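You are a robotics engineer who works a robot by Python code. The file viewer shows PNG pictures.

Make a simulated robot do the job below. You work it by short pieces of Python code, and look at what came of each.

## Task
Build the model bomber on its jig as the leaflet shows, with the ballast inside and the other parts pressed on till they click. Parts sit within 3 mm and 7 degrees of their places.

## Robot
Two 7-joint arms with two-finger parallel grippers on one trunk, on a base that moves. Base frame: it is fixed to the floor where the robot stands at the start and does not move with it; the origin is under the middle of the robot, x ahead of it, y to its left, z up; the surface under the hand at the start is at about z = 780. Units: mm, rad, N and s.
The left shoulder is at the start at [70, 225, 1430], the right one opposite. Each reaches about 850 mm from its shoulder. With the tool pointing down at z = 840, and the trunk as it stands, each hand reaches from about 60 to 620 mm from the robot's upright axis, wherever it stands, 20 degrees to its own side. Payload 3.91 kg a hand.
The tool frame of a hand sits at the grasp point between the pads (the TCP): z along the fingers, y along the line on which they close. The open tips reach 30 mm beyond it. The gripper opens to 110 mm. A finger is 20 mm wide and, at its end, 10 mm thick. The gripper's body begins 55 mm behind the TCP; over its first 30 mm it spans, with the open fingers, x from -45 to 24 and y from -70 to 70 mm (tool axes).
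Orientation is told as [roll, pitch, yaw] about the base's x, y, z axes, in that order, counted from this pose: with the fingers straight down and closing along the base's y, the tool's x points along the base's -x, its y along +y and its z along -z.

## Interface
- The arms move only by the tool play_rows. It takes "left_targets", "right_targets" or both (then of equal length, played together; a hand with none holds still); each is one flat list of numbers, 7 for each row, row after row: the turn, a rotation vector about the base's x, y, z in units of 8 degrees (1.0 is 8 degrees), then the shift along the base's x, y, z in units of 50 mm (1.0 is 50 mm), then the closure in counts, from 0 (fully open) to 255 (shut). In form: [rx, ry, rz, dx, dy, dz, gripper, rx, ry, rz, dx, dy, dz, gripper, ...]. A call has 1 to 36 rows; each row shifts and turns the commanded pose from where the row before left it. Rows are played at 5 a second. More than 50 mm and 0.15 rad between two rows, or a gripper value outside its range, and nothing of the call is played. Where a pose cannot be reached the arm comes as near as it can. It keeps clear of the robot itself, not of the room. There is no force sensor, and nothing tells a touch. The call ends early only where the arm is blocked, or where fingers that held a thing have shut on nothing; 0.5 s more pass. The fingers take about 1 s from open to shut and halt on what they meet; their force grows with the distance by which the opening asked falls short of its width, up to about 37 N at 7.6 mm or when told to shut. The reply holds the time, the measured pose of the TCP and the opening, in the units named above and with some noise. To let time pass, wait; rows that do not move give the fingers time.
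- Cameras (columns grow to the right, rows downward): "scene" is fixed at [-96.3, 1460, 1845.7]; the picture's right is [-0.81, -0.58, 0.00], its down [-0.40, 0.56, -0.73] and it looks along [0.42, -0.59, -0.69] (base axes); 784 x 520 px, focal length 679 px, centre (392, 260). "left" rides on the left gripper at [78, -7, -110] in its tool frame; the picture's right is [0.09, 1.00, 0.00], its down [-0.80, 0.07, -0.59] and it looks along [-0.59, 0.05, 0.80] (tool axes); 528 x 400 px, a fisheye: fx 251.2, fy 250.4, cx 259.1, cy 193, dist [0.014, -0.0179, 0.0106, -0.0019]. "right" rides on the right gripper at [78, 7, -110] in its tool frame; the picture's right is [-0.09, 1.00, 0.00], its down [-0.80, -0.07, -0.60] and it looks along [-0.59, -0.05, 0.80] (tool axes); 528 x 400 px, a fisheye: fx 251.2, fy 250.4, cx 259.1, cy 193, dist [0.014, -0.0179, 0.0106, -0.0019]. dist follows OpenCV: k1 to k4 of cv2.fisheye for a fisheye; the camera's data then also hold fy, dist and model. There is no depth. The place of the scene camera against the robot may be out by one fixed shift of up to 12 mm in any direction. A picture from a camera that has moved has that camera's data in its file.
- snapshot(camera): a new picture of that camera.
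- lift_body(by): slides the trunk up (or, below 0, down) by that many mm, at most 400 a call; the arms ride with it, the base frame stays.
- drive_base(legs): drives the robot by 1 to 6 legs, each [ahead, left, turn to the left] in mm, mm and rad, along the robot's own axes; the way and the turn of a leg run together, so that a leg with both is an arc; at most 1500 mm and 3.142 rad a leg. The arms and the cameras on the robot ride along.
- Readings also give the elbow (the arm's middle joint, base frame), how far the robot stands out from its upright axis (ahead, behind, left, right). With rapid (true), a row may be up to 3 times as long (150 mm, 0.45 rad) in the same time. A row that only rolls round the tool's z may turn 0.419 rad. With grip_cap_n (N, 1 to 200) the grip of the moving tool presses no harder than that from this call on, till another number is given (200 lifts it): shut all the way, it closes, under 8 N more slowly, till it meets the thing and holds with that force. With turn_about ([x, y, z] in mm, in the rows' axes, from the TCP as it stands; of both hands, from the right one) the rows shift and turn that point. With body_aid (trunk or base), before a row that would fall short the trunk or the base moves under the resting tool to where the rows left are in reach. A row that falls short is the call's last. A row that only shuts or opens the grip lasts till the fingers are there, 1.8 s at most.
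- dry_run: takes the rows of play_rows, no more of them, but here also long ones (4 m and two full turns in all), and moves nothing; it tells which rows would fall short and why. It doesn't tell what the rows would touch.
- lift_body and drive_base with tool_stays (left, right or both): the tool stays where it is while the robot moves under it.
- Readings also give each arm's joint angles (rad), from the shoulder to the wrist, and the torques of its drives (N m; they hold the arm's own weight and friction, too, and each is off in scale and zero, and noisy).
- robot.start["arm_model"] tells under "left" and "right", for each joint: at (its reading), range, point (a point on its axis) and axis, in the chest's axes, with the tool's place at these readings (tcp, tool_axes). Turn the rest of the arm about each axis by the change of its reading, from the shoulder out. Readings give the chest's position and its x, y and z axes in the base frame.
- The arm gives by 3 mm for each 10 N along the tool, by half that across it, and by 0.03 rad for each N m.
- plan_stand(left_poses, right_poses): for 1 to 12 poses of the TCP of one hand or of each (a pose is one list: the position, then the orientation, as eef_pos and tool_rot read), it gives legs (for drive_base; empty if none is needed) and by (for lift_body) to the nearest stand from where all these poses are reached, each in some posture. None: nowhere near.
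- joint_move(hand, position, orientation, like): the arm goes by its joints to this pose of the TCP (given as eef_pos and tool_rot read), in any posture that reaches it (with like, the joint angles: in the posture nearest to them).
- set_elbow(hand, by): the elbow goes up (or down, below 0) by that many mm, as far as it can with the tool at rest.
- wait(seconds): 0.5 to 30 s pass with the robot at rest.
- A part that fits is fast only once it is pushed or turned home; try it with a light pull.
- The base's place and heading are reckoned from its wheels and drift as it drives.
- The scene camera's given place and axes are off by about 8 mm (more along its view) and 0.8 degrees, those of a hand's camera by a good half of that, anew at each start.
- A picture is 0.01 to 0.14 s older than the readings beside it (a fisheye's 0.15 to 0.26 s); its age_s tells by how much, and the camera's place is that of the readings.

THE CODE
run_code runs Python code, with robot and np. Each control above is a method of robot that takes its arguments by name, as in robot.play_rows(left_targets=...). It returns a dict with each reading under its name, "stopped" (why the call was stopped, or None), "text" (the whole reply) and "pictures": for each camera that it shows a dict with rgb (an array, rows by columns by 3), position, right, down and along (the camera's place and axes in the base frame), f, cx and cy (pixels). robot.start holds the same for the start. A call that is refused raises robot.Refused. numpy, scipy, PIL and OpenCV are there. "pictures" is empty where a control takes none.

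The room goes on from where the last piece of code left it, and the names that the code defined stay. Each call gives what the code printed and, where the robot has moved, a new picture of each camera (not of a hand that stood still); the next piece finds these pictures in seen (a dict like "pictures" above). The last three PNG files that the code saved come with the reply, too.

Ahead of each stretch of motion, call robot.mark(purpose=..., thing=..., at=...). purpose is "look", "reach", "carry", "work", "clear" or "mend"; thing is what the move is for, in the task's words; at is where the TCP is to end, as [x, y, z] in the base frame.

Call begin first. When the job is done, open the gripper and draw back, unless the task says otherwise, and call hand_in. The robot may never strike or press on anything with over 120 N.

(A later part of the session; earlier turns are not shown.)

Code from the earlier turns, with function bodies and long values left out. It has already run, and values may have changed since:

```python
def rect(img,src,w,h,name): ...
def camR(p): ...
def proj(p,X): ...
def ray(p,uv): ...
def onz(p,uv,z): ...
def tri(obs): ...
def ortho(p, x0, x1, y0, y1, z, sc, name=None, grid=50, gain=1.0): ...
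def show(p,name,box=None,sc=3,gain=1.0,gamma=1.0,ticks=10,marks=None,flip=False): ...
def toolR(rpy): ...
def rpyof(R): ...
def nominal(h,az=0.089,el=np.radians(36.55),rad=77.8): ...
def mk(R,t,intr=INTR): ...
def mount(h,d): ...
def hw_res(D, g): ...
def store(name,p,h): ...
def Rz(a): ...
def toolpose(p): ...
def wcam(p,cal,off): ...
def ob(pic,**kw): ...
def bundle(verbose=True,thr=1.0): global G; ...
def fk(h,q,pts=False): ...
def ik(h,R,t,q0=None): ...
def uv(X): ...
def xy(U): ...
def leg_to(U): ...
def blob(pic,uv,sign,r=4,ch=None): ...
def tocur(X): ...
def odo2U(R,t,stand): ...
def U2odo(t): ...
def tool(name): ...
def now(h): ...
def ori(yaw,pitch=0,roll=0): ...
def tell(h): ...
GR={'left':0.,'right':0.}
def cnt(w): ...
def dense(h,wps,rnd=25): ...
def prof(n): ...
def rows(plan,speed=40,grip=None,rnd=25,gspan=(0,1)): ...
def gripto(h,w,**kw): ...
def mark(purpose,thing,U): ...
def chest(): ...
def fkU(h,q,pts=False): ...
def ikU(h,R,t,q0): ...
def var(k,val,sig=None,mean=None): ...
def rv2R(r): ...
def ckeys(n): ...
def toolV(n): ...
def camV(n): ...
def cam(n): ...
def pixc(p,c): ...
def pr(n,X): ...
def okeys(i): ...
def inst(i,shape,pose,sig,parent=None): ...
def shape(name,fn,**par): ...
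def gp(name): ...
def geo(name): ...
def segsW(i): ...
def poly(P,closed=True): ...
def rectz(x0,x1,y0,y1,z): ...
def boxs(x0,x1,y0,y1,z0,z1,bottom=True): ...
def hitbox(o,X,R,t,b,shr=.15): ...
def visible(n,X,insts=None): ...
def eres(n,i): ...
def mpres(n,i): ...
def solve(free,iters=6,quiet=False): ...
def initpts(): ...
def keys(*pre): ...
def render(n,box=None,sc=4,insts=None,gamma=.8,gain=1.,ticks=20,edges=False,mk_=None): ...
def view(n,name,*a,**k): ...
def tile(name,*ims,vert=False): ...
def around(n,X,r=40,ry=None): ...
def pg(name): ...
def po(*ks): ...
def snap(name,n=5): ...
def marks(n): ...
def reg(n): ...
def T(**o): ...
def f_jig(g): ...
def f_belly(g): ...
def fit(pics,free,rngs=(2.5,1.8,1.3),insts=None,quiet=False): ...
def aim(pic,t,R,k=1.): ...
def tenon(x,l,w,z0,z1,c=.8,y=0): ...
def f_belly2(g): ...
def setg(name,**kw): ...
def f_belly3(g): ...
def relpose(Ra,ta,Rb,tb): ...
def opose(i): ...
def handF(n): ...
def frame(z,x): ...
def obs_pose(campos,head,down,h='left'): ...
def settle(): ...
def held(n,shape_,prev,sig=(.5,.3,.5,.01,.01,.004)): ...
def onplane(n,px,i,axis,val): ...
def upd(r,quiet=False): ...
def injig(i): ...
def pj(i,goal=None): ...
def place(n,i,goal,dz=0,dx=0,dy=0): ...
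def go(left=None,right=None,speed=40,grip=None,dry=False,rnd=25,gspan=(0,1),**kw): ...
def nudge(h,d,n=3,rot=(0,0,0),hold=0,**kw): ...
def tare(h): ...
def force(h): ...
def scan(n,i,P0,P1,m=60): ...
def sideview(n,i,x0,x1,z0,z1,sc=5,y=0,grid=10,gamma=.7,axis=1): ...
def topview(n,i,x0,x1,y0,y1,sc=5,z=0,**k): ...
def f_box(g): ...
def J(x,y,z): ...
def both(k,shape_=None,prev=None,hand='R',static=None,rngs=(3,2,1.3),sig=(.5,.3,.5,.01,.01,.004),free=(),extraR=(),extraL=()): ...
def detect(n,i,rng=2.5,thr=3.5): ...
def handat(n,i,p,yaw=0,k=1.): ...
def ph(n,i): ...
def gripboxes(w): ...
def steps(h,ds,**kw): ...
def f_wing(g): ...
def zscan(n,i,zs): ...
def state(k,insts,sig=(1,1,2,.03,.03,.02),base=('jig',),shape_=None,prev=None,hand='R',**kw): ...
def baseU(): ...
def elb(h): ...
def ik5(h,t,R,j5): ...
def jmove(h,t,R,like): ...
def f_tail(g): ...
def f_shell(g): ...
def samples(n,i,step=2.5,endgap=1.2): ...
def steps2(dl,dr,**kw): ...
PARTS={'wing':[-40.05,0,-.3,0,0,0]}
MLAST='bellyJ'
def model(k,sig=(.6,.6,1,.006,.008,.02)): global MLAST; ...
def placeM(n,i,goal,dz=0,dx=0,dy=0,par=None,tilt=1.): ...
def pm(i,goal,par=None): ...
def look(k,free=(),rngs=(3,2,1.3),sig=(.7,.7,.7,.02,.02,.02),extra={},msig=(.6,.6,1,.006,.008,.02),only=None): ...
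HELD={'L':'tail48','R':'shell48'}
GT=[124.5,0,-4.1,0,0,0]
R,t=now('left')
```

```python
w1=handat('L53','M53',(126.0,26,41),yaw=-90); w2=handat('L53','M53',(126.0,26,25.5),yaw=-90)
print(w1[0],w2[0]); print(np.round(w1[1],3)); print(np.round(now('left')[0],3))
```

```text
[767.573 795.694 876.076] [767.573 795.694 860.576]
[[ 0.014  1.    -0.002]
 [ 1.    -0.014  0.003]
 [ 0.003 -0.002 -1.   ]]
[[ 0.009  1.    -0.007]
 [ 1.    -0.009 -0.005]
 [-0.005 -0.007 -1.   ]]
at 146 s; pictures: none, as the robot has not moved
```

```python
mark('work','tailplane',w2[0])
go(left=[w1],speed=7,grip={'left':52})
go(left=[w2],speed=8)
gripto('left',0,grip_cap_n=10)
settle(); tell('left')
look(54,free=['tail'])
nudge('left',(0,0,3),n=3)
settle(); tell('left')
look(55,free=['tail'])
tile('a.png',render('L54',(150,80,380,220),3.5),render('L55',(150,80,380,220),3.5),vert=True)
```

```text
left U pos [768.5  796.21 877.13] rpy [ -0.25   0.4  -91.12] w 52.7 q [0.593, 0.145, -0.787, 0.925, -1.1, -1.005, 0.099] tau [15.3, -2.67, 4.64, 5.32, 0.19, -0.03, -0.1]
left U pos [767.43 795.75 859.3 ] rpy [ -0.18  -0.09 -90.63] w 52.7 q [0.59, 0.141, -0.817, 0.885, -1.026, -0.965, 0.054] tau [14.53, -2.15, 4.12, 5.43, 0.31, -0.07, -0.06]
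left U pos [766.87 796.39 858.51] rpy [ -0.09   0.2  -90.51] w 39.5 q [0.59, 0.14, -0.82, 0.883, -1.021, -0.967, 0.054] tau [14.28, -2.27, 4.28, 6.01, 0.23, -0.12, 0.0]
left U pos [766.77 796.51 858.41] rpy [ -0.11   0.21 -90.5 ] w 39.5 q [0.59, 0.141, -0.82, 0.883, -1.021, -0.967, 0.054] tau [14.87, -2.4, 4.72, 5.48, 0.11, -0.12, 0.0]
cost 387 / 1163
c:L54 [ 1.5  -2.16  1.57 -0.27 -0.12 -0.01] sd [0.12 0.16 0.21 0.07 0.07 0.04]
c:R54 [ 0.21  0.69 -0.85  0.33 -0.62 -0.22] sd [0.39 0.29 0.55 0.09 0.08 0.06]
o:shell54 [  0.55  -0.11 -31.05   0.16  -0.13  -0.07] sd [0.06 0.04 0.28 0.21 0.22 0.04]
M54 in jig [-19.55  -0.01  47.75] deg [ 0.18 -0.04 -0.63]
o:tailM54 [125.11   0.33  -3.61   0.93  -1.1   -0.4 ] sd [0.11 0.16 0.2  0.29 0.61 0.09]
left U pos [768.16 795.02 863.04] rpy [  0.26   0.29 -90.75] w 39.5 q [0.586, 0.145, -0.819, 0.901, -1.03, -0.974, 0.063] tau [14.47, -2.57, 4.95, 6.33, 0.1, -0.02, 0.07]
left U pos [768.21 795.09 862.86] rpy [  0.24   0.27 -90.7 ] w 39.5 q [0.586, 0.145, -0.819, 0.901, -1.03, -0.974, 0.063] tau [15.22, -3.61, 4.88, 5.42, 0.19, -0.04, 0.01]
cost 381 / 1168
c:L55 [ 0.1  -1.28  0.03 -0.28 -0.02  0.07] sd [0.12 0.16 0.21 0.07 0.07 0.04]
c:R55 [-0.01  0.64 -0.77  0.32 -0.65 -0.25] sd [0.39 0.28 0.54 0.09 0.08 0.06]
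o:shell55 [  0.55  -0.11 -31.03   0.13  -0.14  -0.07] sd [0.06 0.04 0.28 0.21 0.22 0.04]
M55 in jig [-19.41  -0.16  48.96] deg [ 0.49 -0.8  -0.74]
o:tailM55 [125.06   0.12  -3.92   0.63  -0.77  -0.42] sd [0.11 0.15 0.2  0.27 0.59 0.09]
at 152 s; pictures: scene, left, a.png
```

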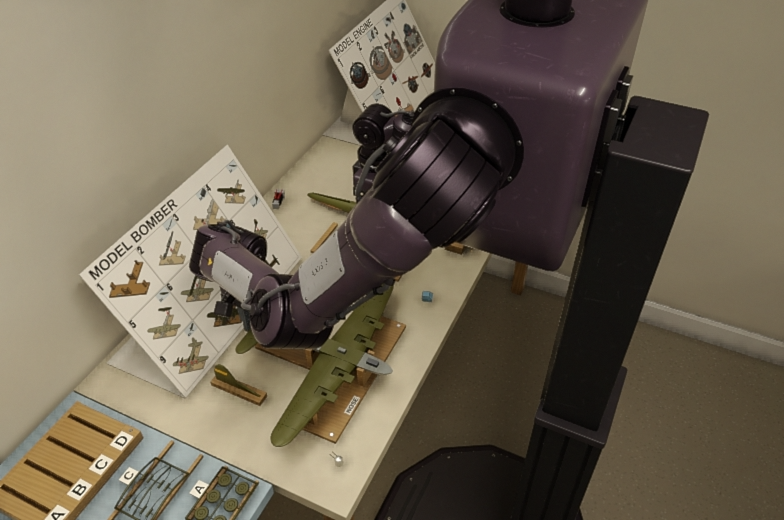

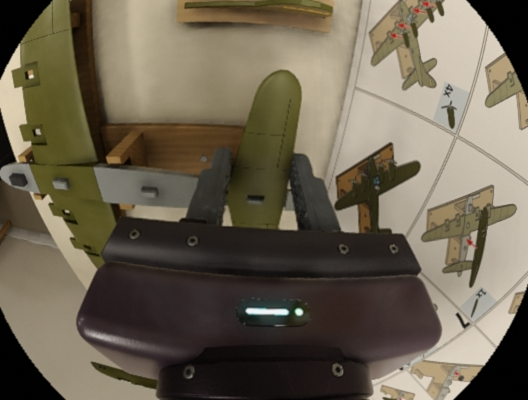

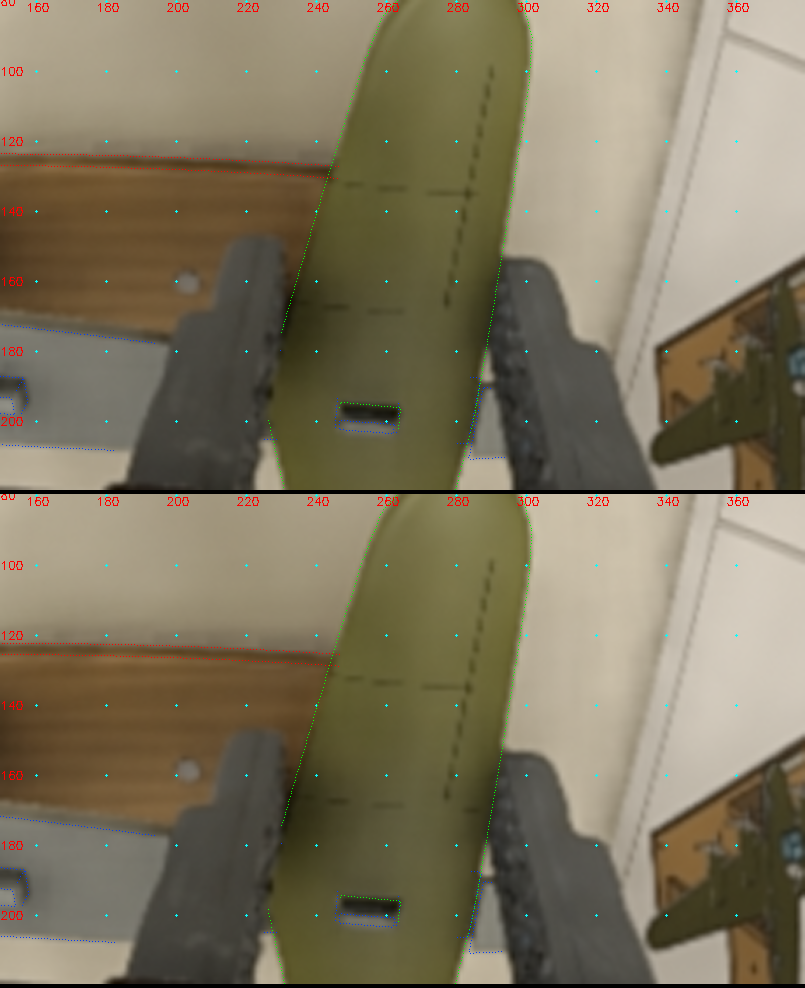

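```python
nudge('left',(0,0,-3.3),n=3)
tO,RO=obs_pose((650,1030,848),-90,15)
mark('clear','tailplane',tO)
gripto('left',50)
print(tO,np.round(RO,2))
wS=placeM('R55','shell55',[0,0,0,0,0,0],dz=45)
print(wS[0],np.round(wS[1],3))
R,t=now('left')
L=[(t+[0,0,45],None),(np.array([715,870,925.]),None),(tO,RO)]
try:
    go(left=L,right=[(np.array([650,560,945.]),None)],speed=30,grip={'left':80},dry=True)
except Exception as e: print(e)
try:
    go(right=[(np.array([650,560,945.]),None),wS],speed=30,dry=True)
except Exception as e: print(e)
```

```text
left U pos [766.71 795.13 858.98] rpy [ -0.21   0.22 -90.66] w 39.5 q [0.593, 0.136, -0.82, 0.874, -1.023, -0.967, 0.051] tau [14.48, -3.48, 4.35, 6.09, 0.33, 0.07, 0.07]
left U pos [767.03 794.53 858.55] rpy [ -0.05  -0.26 -90.6 ] w 49.4 q [0.588, 0.143, -0.819, 0.887, -1.023, -0.96, 0.051] tau [14.28, -2.33, 4.64, 5.77, 0.11, -0.04, 0.0]
[659.23  897.186 897.49 ] [[-0.    1.    0.  ]
 [ 0.26  0.   -0.97]
 [-0.97  0.   -0.26]]
[639.984 768.114 913.206] [[-1.     0.009  0.   ]
 [ 0.009  1.     0.   ]
 [-0.     0.    -1.   ]]
17 every row is in reach
13 every row is in reach
at 154 s; pictures: scene, left
```

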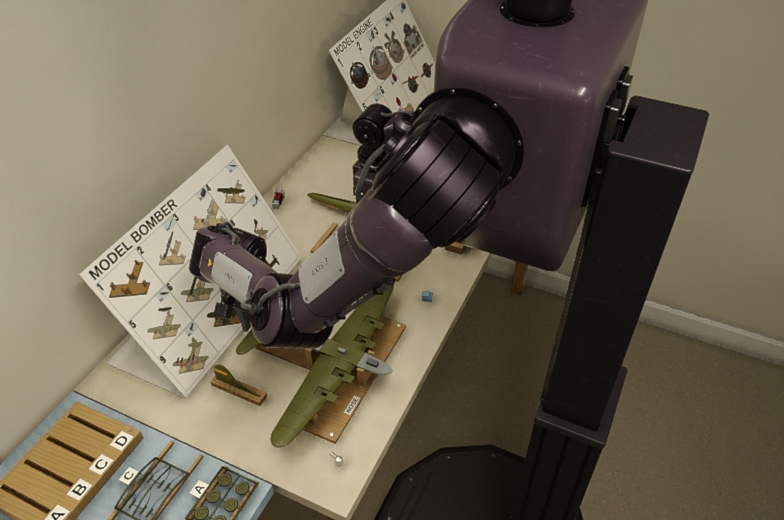

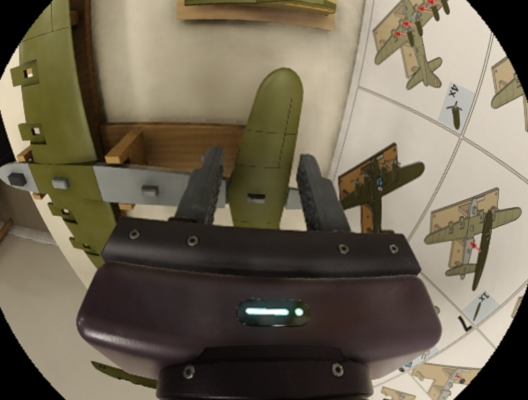

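```python
pg('wing'); pg('shell')
for k in range(30,53):
    for h in 'LR':
        n=h+str(k)
        try:
            c=cam(n); print(n,np.round(c['position']),np.round(c['along'],2))
        except Exception as e: pass
```

```text
wing {'L': (39.97, 0.05), 'W': (16.46, 0.05), 'H': (10.54, 0.18), 'hx': (-0.03, 0.11), 'hl': (8.05, 0.1), 'hw': (4.08, 0.07), 'e1x': (-22.1, 0.1), 'e1y': (43.99, 0.06), 'e2x': (-15.09, 0.12), 'e2y': (93.7, 0.09), 'el': (5.1, 0.08), 'ew': (3.06, 0.05), 'ez': (-6.95, 0.12), 'pl': (24.18, 0.1), 'pw': (8.12, 0.06), 'le0': (-39.4, 0.11), 'le1': (14.46, 0.12), 'te0': (39.93, 0.11), 'te1': (-6.0, 0.12), 'lz': (-6.82, 0.13), 'tz': (-9.8, 0.12)}
shell {'xN': (-145.73, 0.29), 'xT': (167.94, 0.69), 'w0': (5.48, 0.55), 'w1': (10.13, 0.32), 'w2': (13.72, 0.23), 'w3': (15.48, 0.14), 'w4': (16.35, 0.12), 'w5': (16.48, 0.12), 'w6': (16.41, 0.14), 'w7': (16.36, 0.17), 'w8': (16.31, 0.16), 'w9': (15.45, 0.17), 'w10': (13.8, 0.2), 'w11': (12.25, 0.33), 'w12': (10.75, 0.55), 'w13': (9.26, 0.6), 'w14': (7.02, 0.65), 'c0': (-90.32, 0.57), 'c1': (-67.63, 0.59), 'cw': (9.57, 0.09), 'cz': (13.23, 0.3), 'H0': (14.84, 1.06), 'H1': (16.04, 0.56), 'tx': (-56.13, 0.62), 'tr': (7.7, 0.09), 'tz': (12.2, 1.09), 's0': (62.75, 1.37), 's1': (146.97, 3.0), 'sw': (2.06, 0.15), 'sz0': (13.71, 1.08), 'sz1': (8.89, 1.49)}
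R30 [618. 456. 955.] [ 0.59 -0.03 -0.81]
L31 [ 658. 1028.  846.] [ 0.06 -0.93  0.37]
R31 [611. 845. 989.] [-0.05 -0.6  -0.8 ]
L32 [ 658. 1028.  846.] [ 0.06 -0.93  0.37]
R32 [608. 845. 985.] [-0.05 -0.6  -0.8 ]
L33 [ 658. 1028.  847.] [ 0.06 -0.93  0.37]
R33 [607. 844. 975.] [-0.04 -0.59 -0.8 ]
L34 [ 658. 1028.  847.] [ 0.06 -0.93  0.37]
R34 [607. 845. 974.] [-0.04 -0.59 -0.8 ]
L35 [ 658. 1028.  847.] [ 0.06 -0.93  0.37]
R35 [606. 845. 978.] [-0.04 -0.59 -0.8 ]
L36 [ 657. 1027.  848.] [ 0.06 -0.93  0.37]
R36 [608. 844. 974.] [-0.05 -0.59 -0.8 ]
L37 [ 658. 1028.  847.] [ 0.06 -0.93  0.37]
R37 [606. 845. 987.] [-0.04 -0.59 -0.81]
L38 [ 658. 1028.  847.] [ 0.06 -0.93  0.37]
R38 [604. 803. 956.] [-0.05 -0.6  -0.8 ]
L39 [ 658. 1029.  848.] [ 0.06 -0.93  0.37]
R39 [604. 803. 958.] [-0.05 -0.6  -0.8 ]
L40 [ 487.  627. 1047.] [ 0.54  0.25 -0.8 ]
R40 [ 493.  416. 1034.] [ 0.59  0.01 -0.8 ]
L41 [ 482.  -45. 1046.] [ 0.54  0.25 -0.8 ]
R41 [ 493. -255. 1018.] [ 0.6  0.  -0.8]
L42 [494. -78. 944.] [ 0.54  0.26 -0.8 ]
R42 [ 567. -292.  946.] [ 0.59 -0.01 -0.8 ]
L43 [491. -78. 926.] [ 0.54  0.25 -0.8 ]
R43 [ 567. -290.  919.] [ 0.59 -0.02 -0.8 ]
L44 [492. -78. 926.] [ 0.54  0.25 -0.8 ]
R44 [ 566. -291.  918.] [ 0.59 -0.02 -0.8 ]
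R45 [ 567. -291.  917.] [ 0.59 -0.02 -0.8 ]
L46 [493. -77. 955.] [ 0.54  0.25 -0.8 ]
R46 [ 568. -294.  948.] [ 0.59 -0.01 -0.81]
R47 [ 580. -248. 1022.] [ 0.59 -0.05 -0.8 ]
L48 [ 757.  882. 1019.] [ 0.05 -0.6  -0.8 ]
R48 [ 593.  484. 1057.] [ 0.6  -0.06 -0.8 ]
L49 [759. 852. 989.] [ 0.05 -0.6  -0.8 ]
R49 [ 593.  484. 1056.] [ 0.6  -0.05 -0.8 ]
L50 [760. 852. 982.] [ 0.05 -0.6  -0.8 ]
R50 [ 592.  484. 1055.] [ 0.6  -0.05 -0.8 ]
L51 [758. 852. 988.] [ 0.05 -0.6  -0.8 ]
R51 [ 593.  484. 1055.] [ 0.6  -0.05 -0.8 ]
L52 [759. 851. 980.] [ 0.05 -0.6  -0.8 ]
R52 [ 591.  483. 1055.] [ 0.6  -0.05 -0.8 ]
at 154 s; pictures: none, as the robot has not moved
```

```python
tO,RO=obs_pose((660,1030,848),-90,15)
R,t=now('left')
L=[(t+[0,0,45],None),(np.array([715,880,925.]),None),(tO,RO)]
mark('clear','tailplane',tO)
go(left=L,right=[(np.array([655,545,945.]),None)],speed=30,grip={'left':100},gspan=(0.3,1))
wS=placeM('R55','shell55',[0,0,0,0,0,0],dz=50)
mark('carry','top shell',wS[0])
go(right=[wS],speed=28)
settle(); tell('left'); tell('right')
look(56,free=['tail'])
view('L56','a.png',(0,170,528,400),2.4)
view('R56','b.png',(130,0,400,400),2.5)
```

```text
left U pos [670.76 896.92 898.03] rpy [ -0.33 -74.71 -89.78] w 99.4 q [0.485, 0.532, -0.906, 0.606, -1.347, 0.806, -0.553] tau [11.03, 5.34, 4.44, 2.61, -0.6, 0.65, 0.01]
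right U pos [656.98 546.21 944.96] rpy [-0.21  0.05 -0.34] w 32.3 q [-0.239, 0.024, -0.11, 1.862, -0.094, -1.618, 0.201] tau [7.05, -1.35, 0.55, 9.08, -0.16, 0.04, 0.0]
right U pos [639.57 766.77 920.  ] rpy [ 0.2  -0.09 -0.43] w 32.3 q [0.017, -0.017, -0.761, 1.536, 0.099, -1.553, 0.656] tau [7.98, -5.83, 0.41, 9.18, -0.05, -0.09, -0.03]
left U pos [670.63 897.35 897.62] rpy [ -0.43 -74.71 -89.69] w 99.4 q [0.483, 0.532, -0.904, 0.607, -1.347, 0.803, -0.552] tau [11.68, 4.71, 4.33, 2.11, -0.63, 0.73, 0.0]
right U pos [638.79 766.95 920.04] rpy [ 0.2  -0.04 -0.39] w 32.3 q [0.017, -0.019, -0.761, 1.532, 0.099, -1.552, 0.654] tau [8.57, -6.58, -0.01, 9.22, 0.0, 0.0, 0.04]
cost 437 / 977
c:L56 [ 0.36 -1.1  -1.52  0.01 -0.19  0.29] sd [0.13 0.2  0.15 0.06 0.04 0.05]
c:R56 [ 2.09 -1.37  0.54  0.08 -0.4  -0.06] sd [0.22 0.21 0.14 0.06 0.09 0.05]
o:shell56 [  0.66  -0.42 -31.66  -0.16  -0.52  -0.21] sd [0.06 0.05 0.36 0.23 0.27 0.05]
M56 in jig [-19.16   0.11  47.72] deg [ 0.23  0.01 -0.41]
o:tailM56 [123.67   0.09  -2.32  -0.04   0.29  -1.81] sd [0.32 0.49 0.16 0.14 0.27 0.55]
at 162 s; pictures: scene, right, left, a.png, b.png
```

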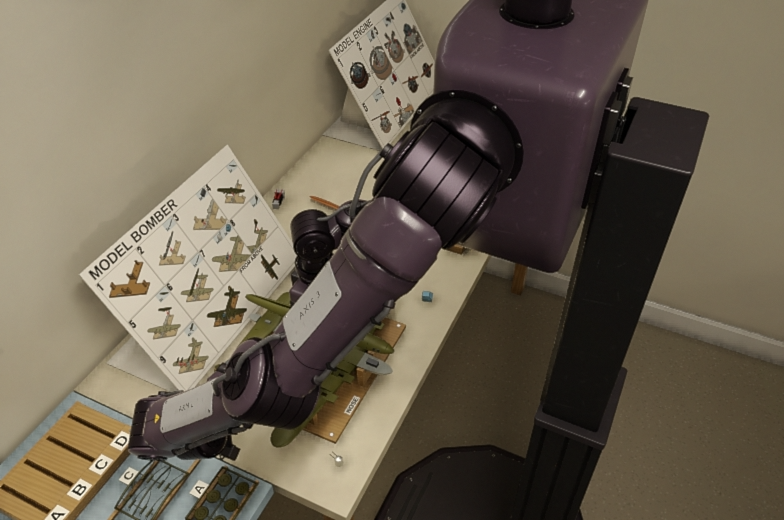

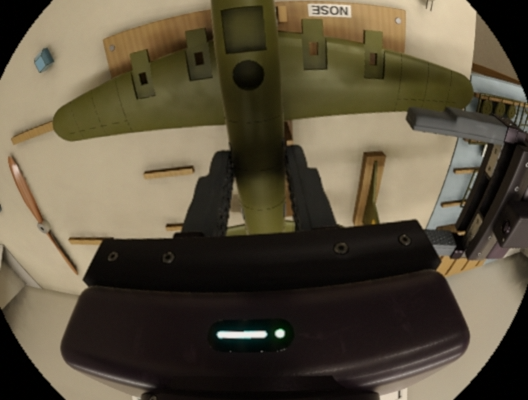

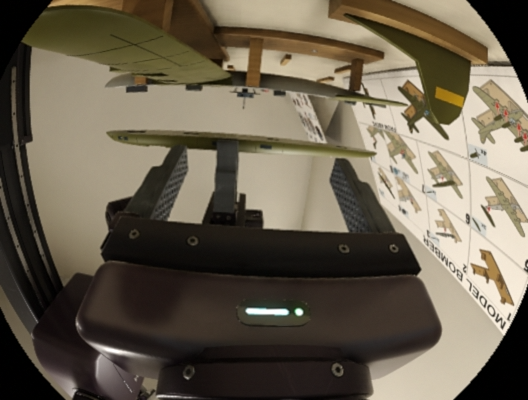

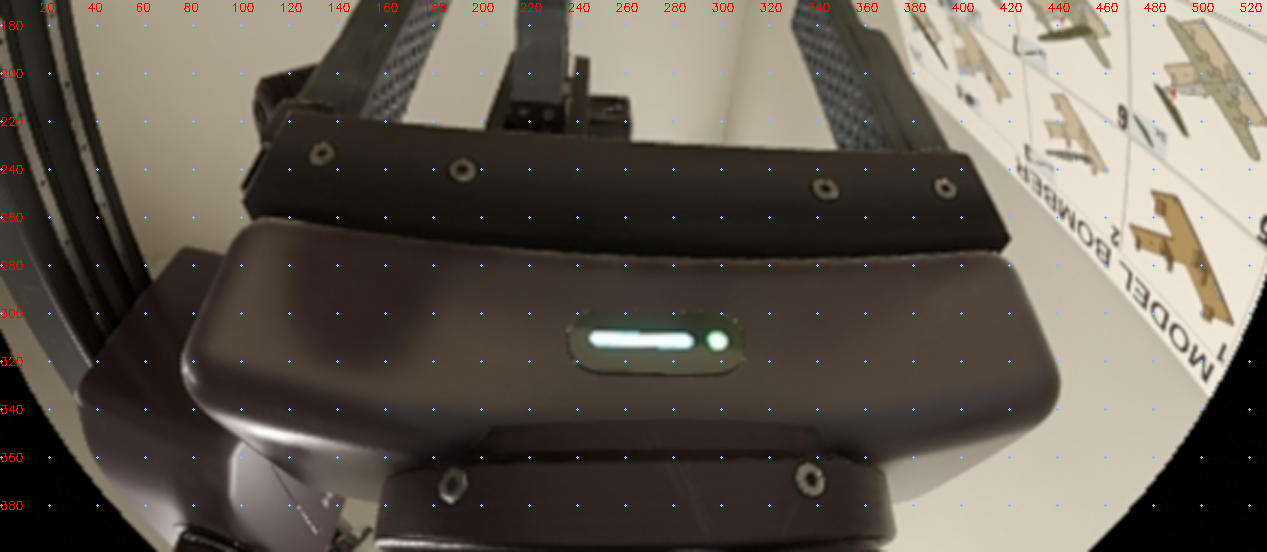

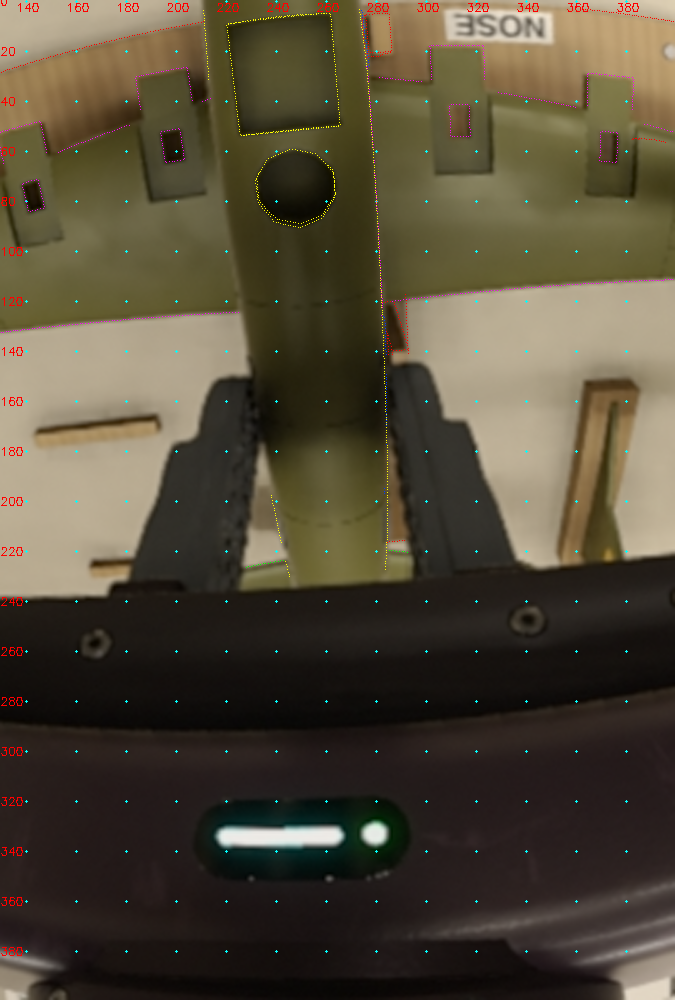

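```python
a=sideview('L56','M56',-160,10,-20,80,sc=7); b=sideview('L56','M56',10,180,-20,80,sc=7)
tile('a.png',a,b,vert=True)
tile('b.png',render('L56',(95,60,245,170),8),render('L56',(245,60,395,170),8),vert=True)
print(pm('shell56',[0]*6))
```

```text
shell56 minus goal [ 0.06 -3.95 53.75] deg [-0.1  -0.98 -0.15]
[ 0.057 -3.946 53.751 -0.002 -0.017 -0.003]
at 162 s; pictures: a.png, b.png
```

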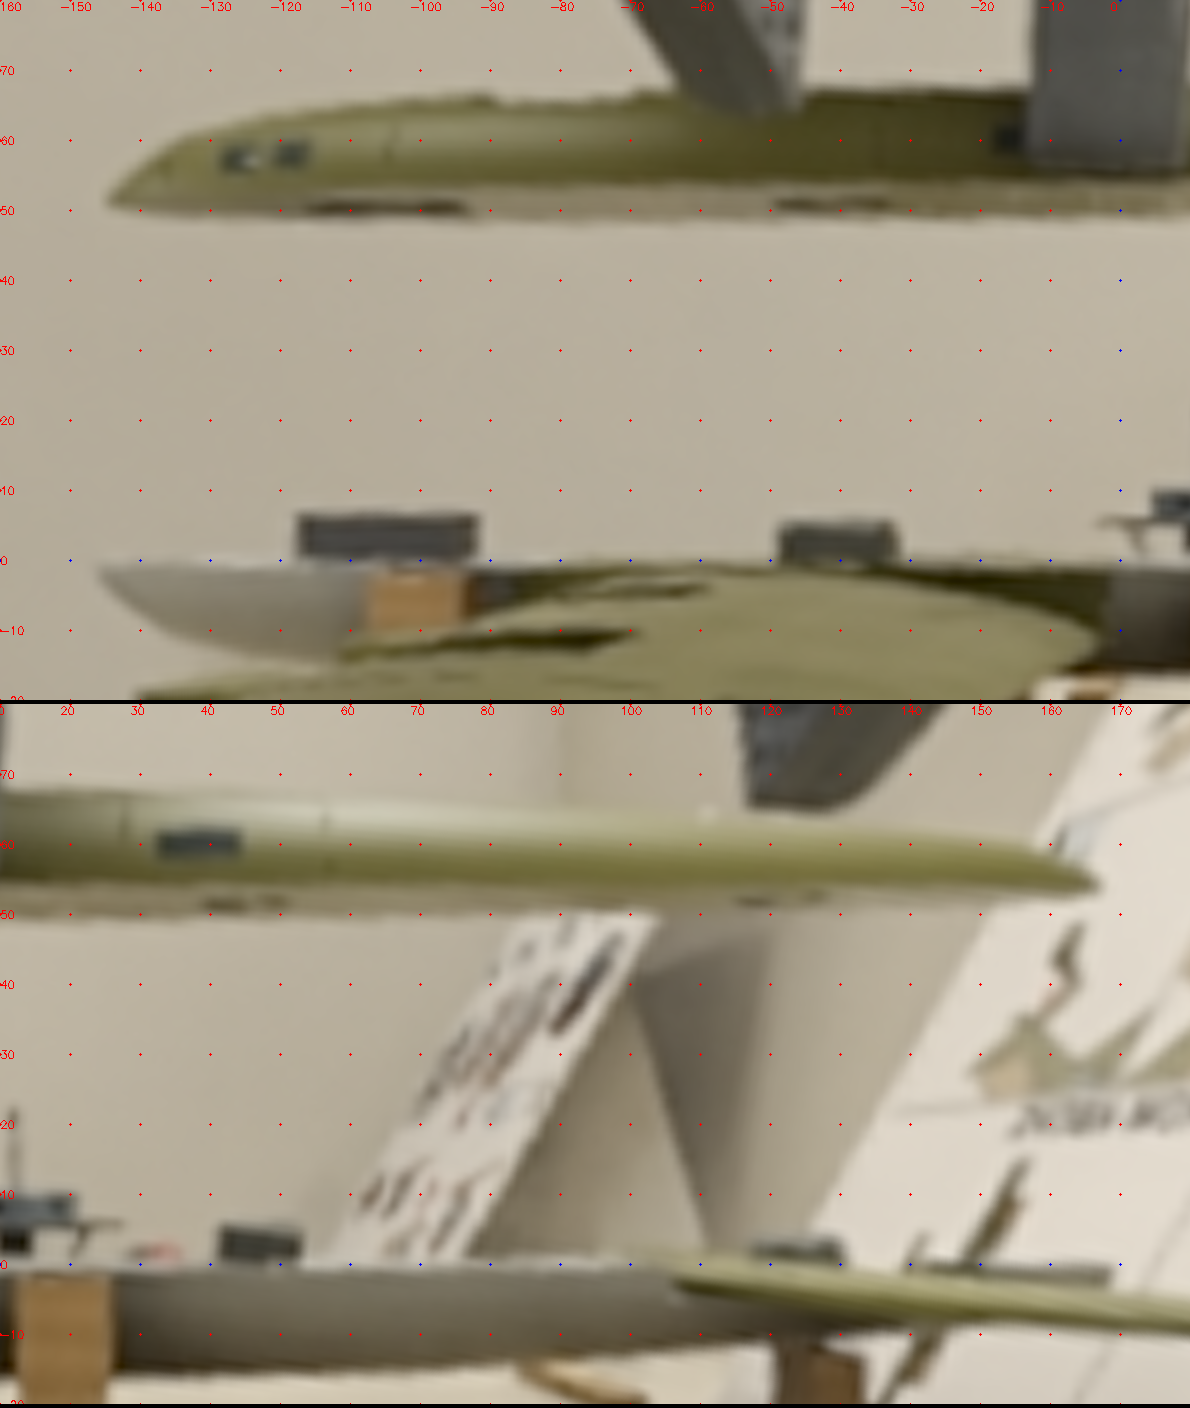

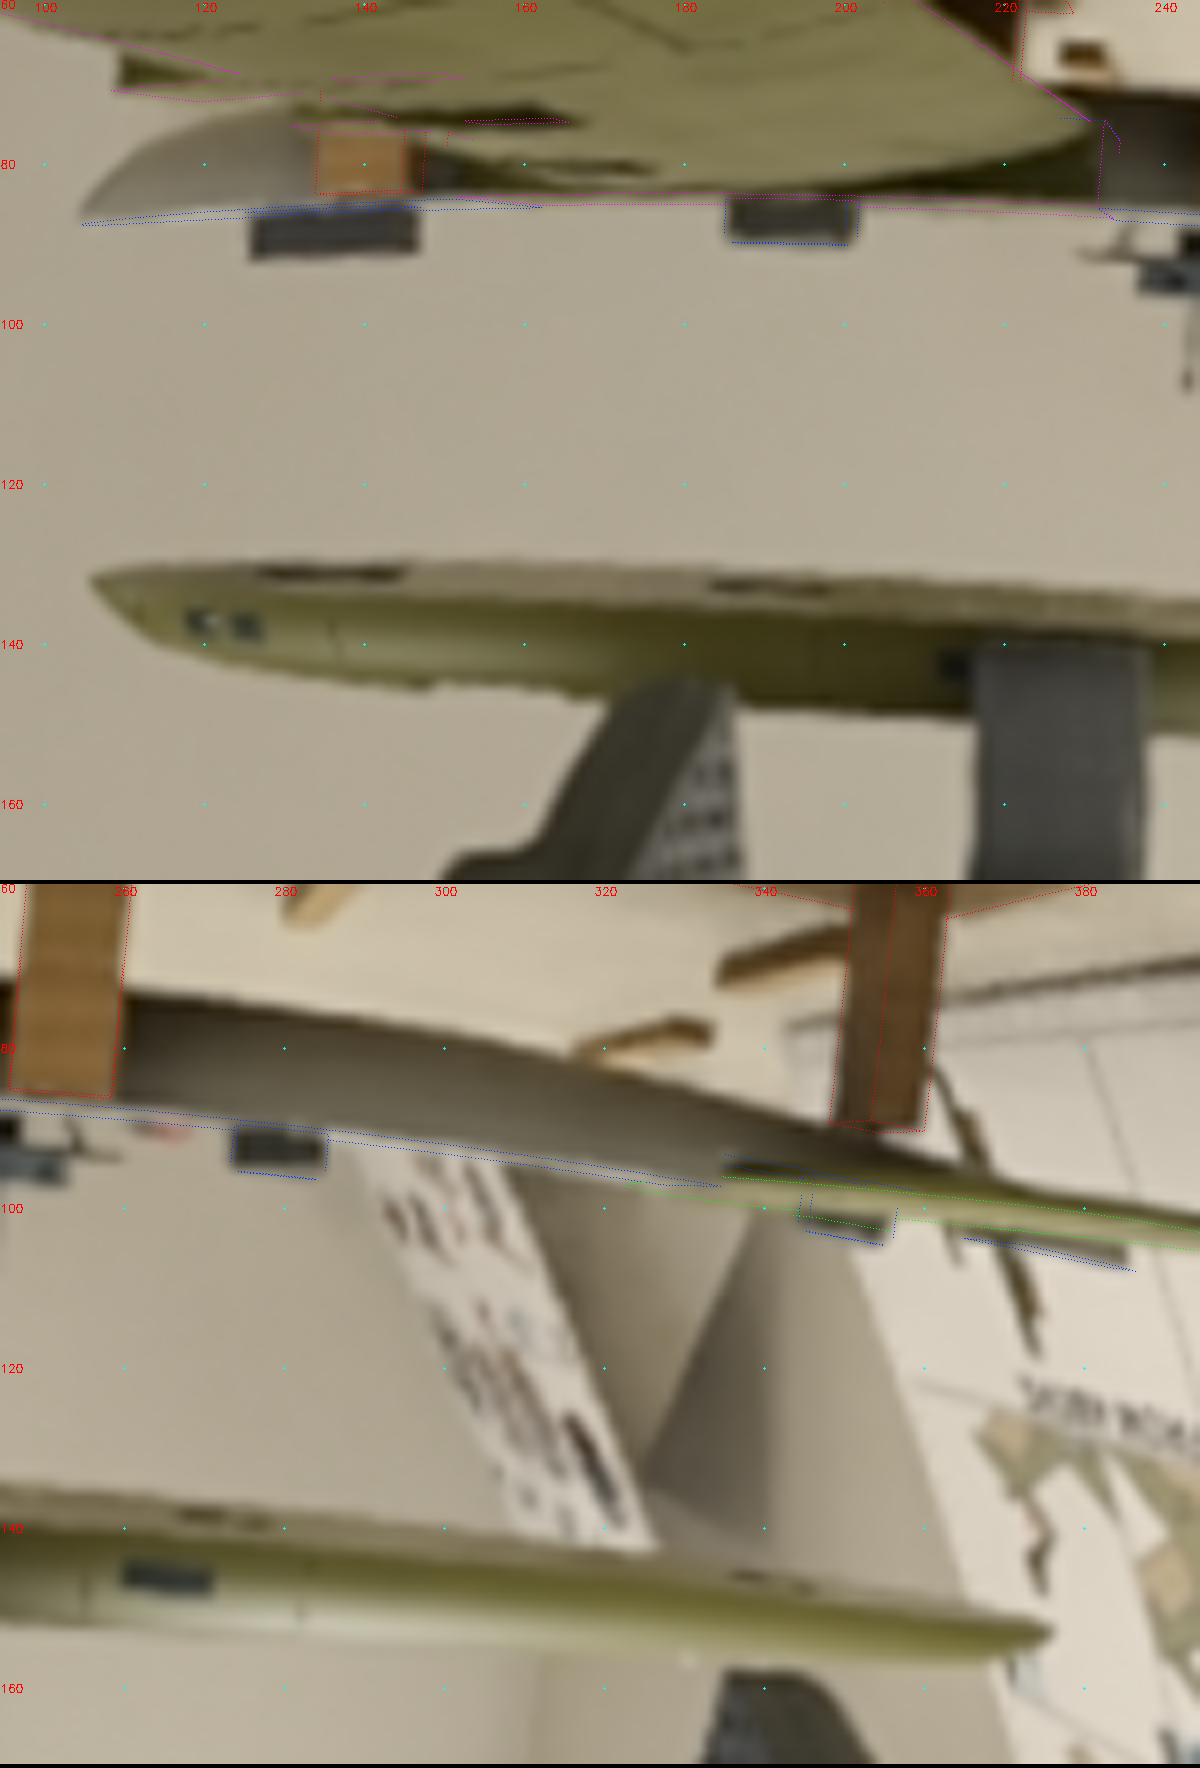

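```python
R,t=now('right')
from scipy.spatial.transform import Rotation as Rot
def rotd(rx,ry,rz): return Rot.from_rotvec(np.radians([rx,ry,rz])).as_matrix()
tg=t+[1.5,3.9,-42]
mark('carry','top shell',tg-[0,0,11])
go(right=[(tg,rotd(0.05,0.45,0.15)@R)],speed=11)
settle(); tell('right')
look(57)
pm('shell57',[0]*6)
a=sideview('L57','M57',-160,10,-15,35,sc=7); b=sideview('L57','M57',10,180,-15,35,sc=7)
tile('a.png',a,b,vert=True)
view('R57','b.png',(110,0,410,260),3.5)
```

```text
right U pos [639.94 770.76 876.97] rpy [ 0.03  0.02 -0.31] w 32.3 q [0.031, -0.047, -0.752, 1.382, 0.096, -1.433, 0.653] tau [7.71, -6.18, 0.27, 9.37, -0.05, 0.01, 0.04]
right U pos [639.78 770.62 876.95] rpy [ 0.    0.04 -0.32] w 32.3 q [0.031, -0.047, -0.752, 1.382, 0.098, -1.433, 0.653] tau [8.18, -6.67, 0.37, 9.04, -0.07, -0.07, 0.03]
cost 425 / 981
c:L57 [ 0.24 -0.92 -1.56 -0.04 -0.2   0.3 ] sd [0.12 0.19 0.13 0.05 0.04 0.05]
c:R57 [ 1.59 -1.17  1.17  0.03 -0.4  -0.11] sd [0.14 0.11 0.13 0.04 0.08 0.04]
o:shell57 [  0.63   0.09 -31.24   1.9   -0.32  -0.24] sd [0.06 0.05 0.31 0.23 0.24 0.04]
M57 in jig [-19.19   0.53  47.96] deg [ 0.07  0.1  -0.37]
shell57 minus goal [ 0.46 -0.32 11.47] deg [ 1.87 -0.79 -0.19]
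at 164 s; pictures: scene, right, a.png, b.png
```

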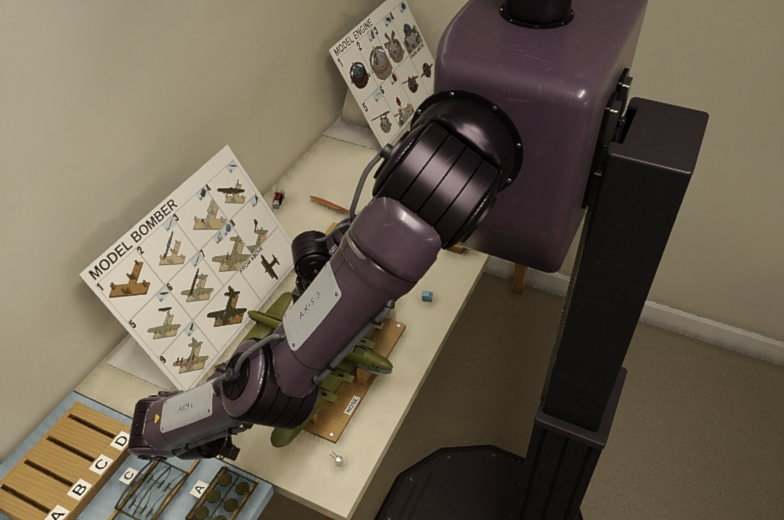

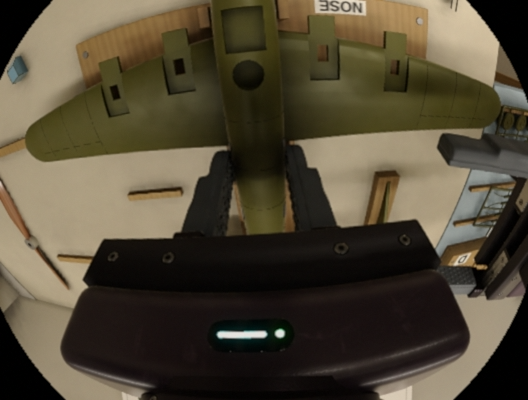

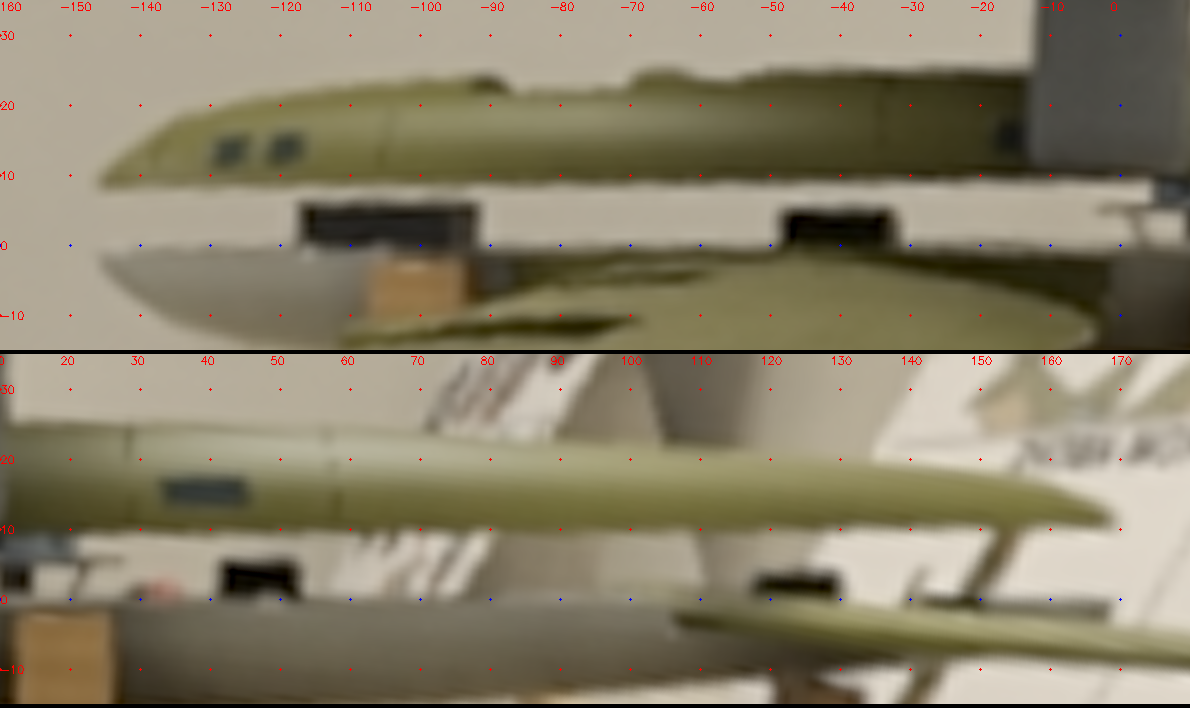

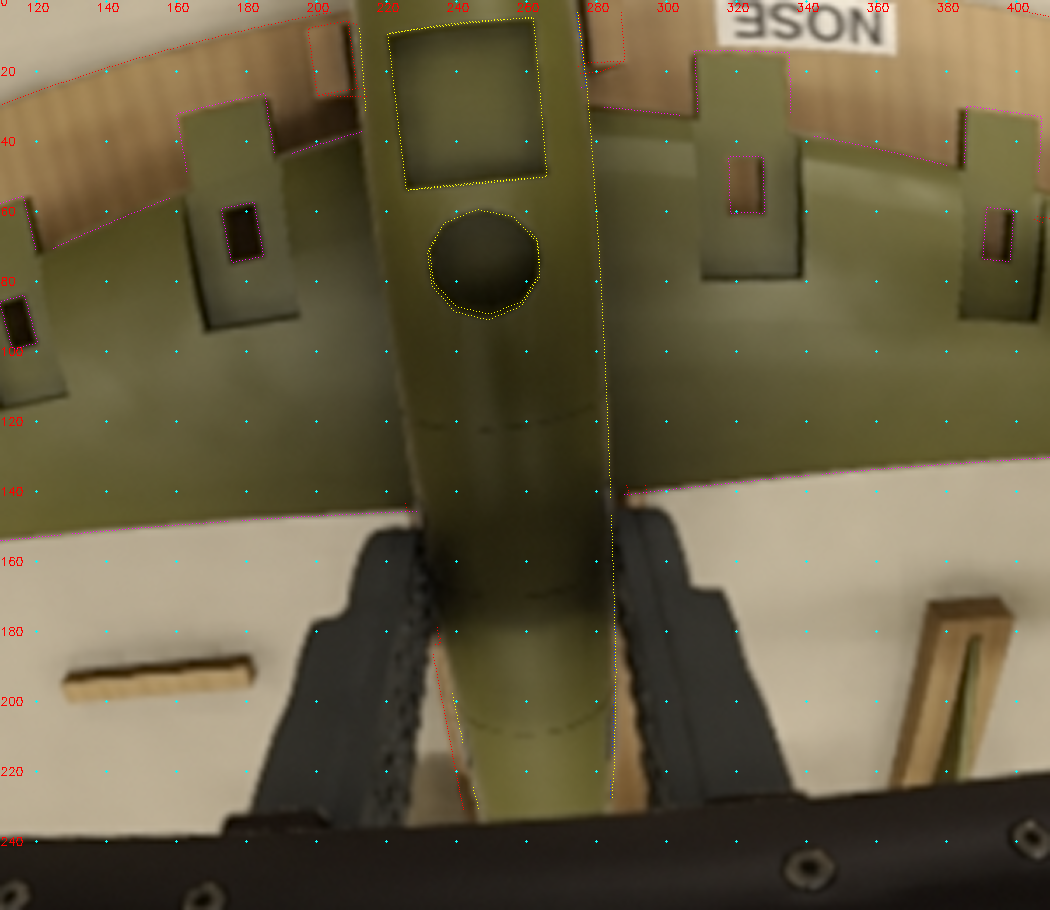

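```python
def inM(pic,inst_,pic0,par=None):
    # pose of a held part (fitted in pic0) carried to the hand frame of pic, in the model frame
    Rh0,th0=handF(pic0); Ro,to=opose(inst_); Rh,th=handF(pic)
    Rn=Rh@Rh0.T@Ro; tn=Rh@Rh0.T@(to-th0)+th
    Rm,tm=opose(par or MLAST)
    p=relpose(Rm,tm,Rn,tn)
    print(inst_,np.round(p[:3],2),np.round(np.degrees(p[3:]),2)); return p
for k in (52,55,56,57): inM('R57','shell%d'%k,'R%d'%k)
tile('a.png',render('R55',(195,0,305,240),4.5),render('R57',(195,0,305,240),4.5,insts=[],gamma=0.6))
```

```text
shell52 [ 0.38 -0.51 11.67] [ 0.09 -0.59 -0.02]
shell55 [ 0.38 -0.52 11.68] [ 0.1  -0.6  -0.03]
shell56 [ 0.49 -0.82 11.04] [-0.19 -0.99 -0.17]
shell57 [ 0.46 -0.32 11.47] [ 1.87 -0.79 -0.19]
at 164 s; pictures: a.png
```

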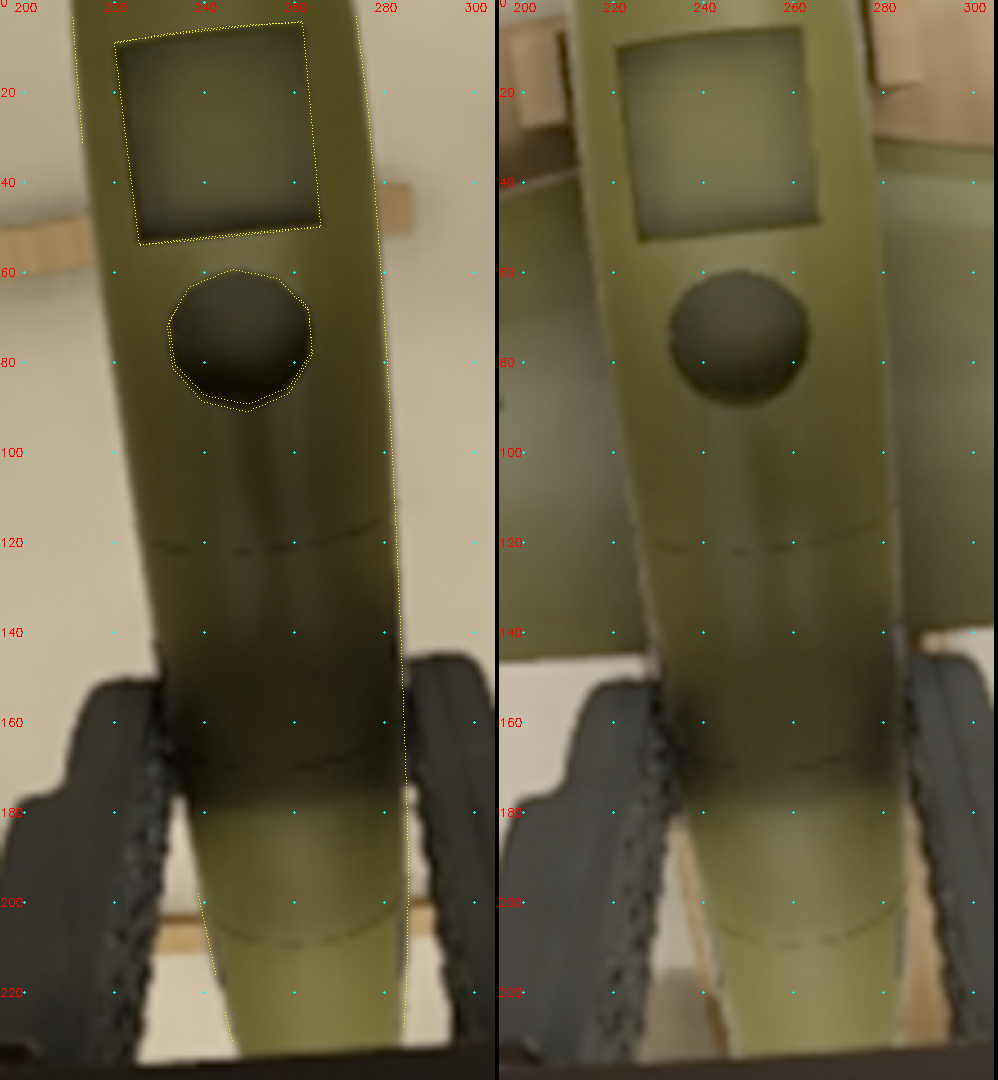

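```python
tare('right')
steps('right',[(-0.2,0.5,-1.5,0,0.3,0.05),(0,0,-1.5),(0,0,-1.0)])
settle(); tell('right'); print(force('right'))
look(58)
inM('R58','shell55','R55')
a=sideview('L58','M58',-160,10,-15,30,sc=7); b=sideview('L58','M58',10,180,-15,30,sc=7)
tile('a.png',a,b,vert=True)
```

```text
right U pos [640.25 773.01 874.12] rpy [ 0.25  0.56 -0.29] w 32.3 q [0.033, -0.059, -0.742, 1.363, 0.091, -1.428, 0.648] tau [6.63, -6.12, -0.49, 6.83, -0.09, -0.15, 0.06]
force by hand [-1.1  1.  -5.2]
right U pos [640.17 773.08 874.12] rpy [ 0.22  0.56 -0.28] w 32.3 q [0.033, -0.059, -0.744, 1.363, 0.093, -1.429, 0.648] tau [6.72, -6.09, -0.08, 7.45, -0.16, -0.14, 0.0]
force by hand [-0.9  0.7 -3.9]
[-0.948  0.674 -3.921]
cost 467 / 999
c:L58 [ 0.34 -0.79 -1.67 -0.05 -0.23  0.27] sd [0.12 0.19 0.13 0.05 0.04 0.05]
c:R58 [ 1.35 -1.97  1.04 -0.03 -0.26 -0.21] sd [0.12 0.13 0.13 0.05 0.08 0.04]
o:shell58 [  0.73   0.11 -30.7    1.47  -0.8   -0.12] sd [0.06 0.05 0.36 0.24 0.27 0.05]
M58 in jig [-19.26   0.18  47.85] deg [0.1  0.06 0.04]
shell55 [0.24 1.58 8.81] [ 0.22  0.1  -0.5 ]
at 165 s; pictures: scene, a.png
```

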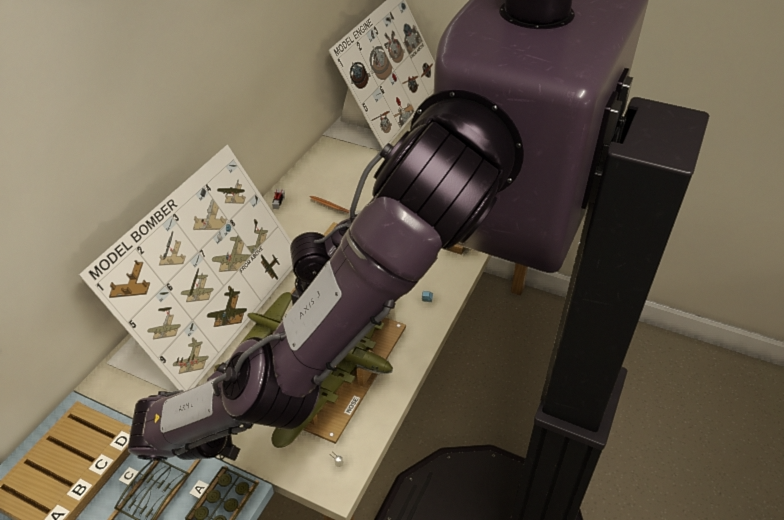

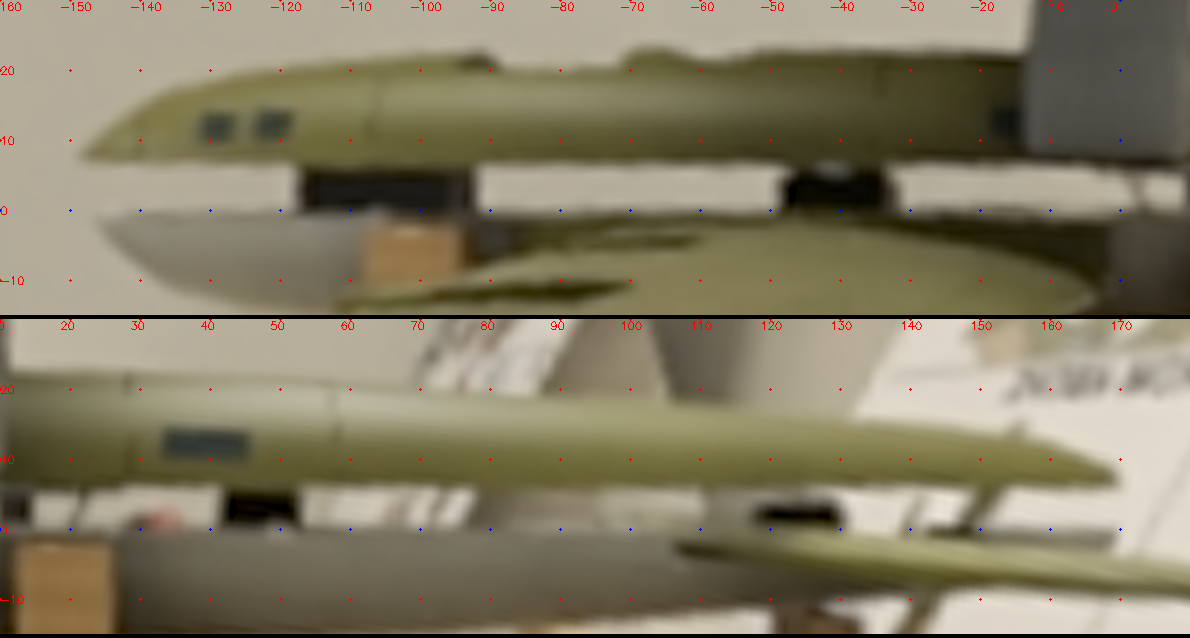

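```python
steps('right',[(0,-0.4,1.0,0,0,0.1),(0,-1.1,0,-0.1,-0.15,0.3)])
settle(); tell('right'); force('right')
def sv(k):
    a=sideview('L%d'%k,'M%d'%k,-160,10,-15,30,sc=7); b=sideview('L%d'%k,'M%d'%k,10,180,-15,30,sc=7)
    tile('a.png',a,b,vert=True)
look(59)
inM('R59','shell55','R55'); sv(59)
```

```text
right U pos [640.04 769.37 873.8 ] rpy [0.32 0.65 0.15] w 32.3 q [0.03, -0.058, -0.735, 1.368, 0.084, -1.429, 0.639] tau [7.36, -6.67, 0.13, 8.03, -0.14, -0.17, -0.02]
force by hand [-0.9  0.4 -2. ]
right U pos [639.95 769.42 873.8 ] rpy [0.26 0.65 0.2 ] w 32.3 q [0.031, -0.058, -0.737, 1.367, 0.086, -1.431, 0.639] tau [7.71, -6.33, -0.14, 8.22, -0.16, -0.12, -0.01]
force by hand [-0.7  0.5 -1.8]
cost 481 / 1015
c:L59 [ 0.42 -0.79 -1.86 -0.12 -0.21  0.29] sd [0.12 0.19 0.13 0.05 0.04 0.05]
c:R59 [ 1.39 -0.14  1.32 -0.13 -0.38 -0.17] sd [0.13 0.1  0.13 0.04 0.08 0.04]
o:shell59 [  0.67   0.1  -30.75   2.27  -0.49  -0.29] sd [0.06 0.05 0.34 0.24 0.26 0.05]
M59 in jig [-19.29   0.67  47.95] deg [-0.05  0.09  0.01]
shell55 [ 0.1  -0.79  8.67] [0.3  0.04 0.04]
at 166 s; pictures: scene, a.png
```

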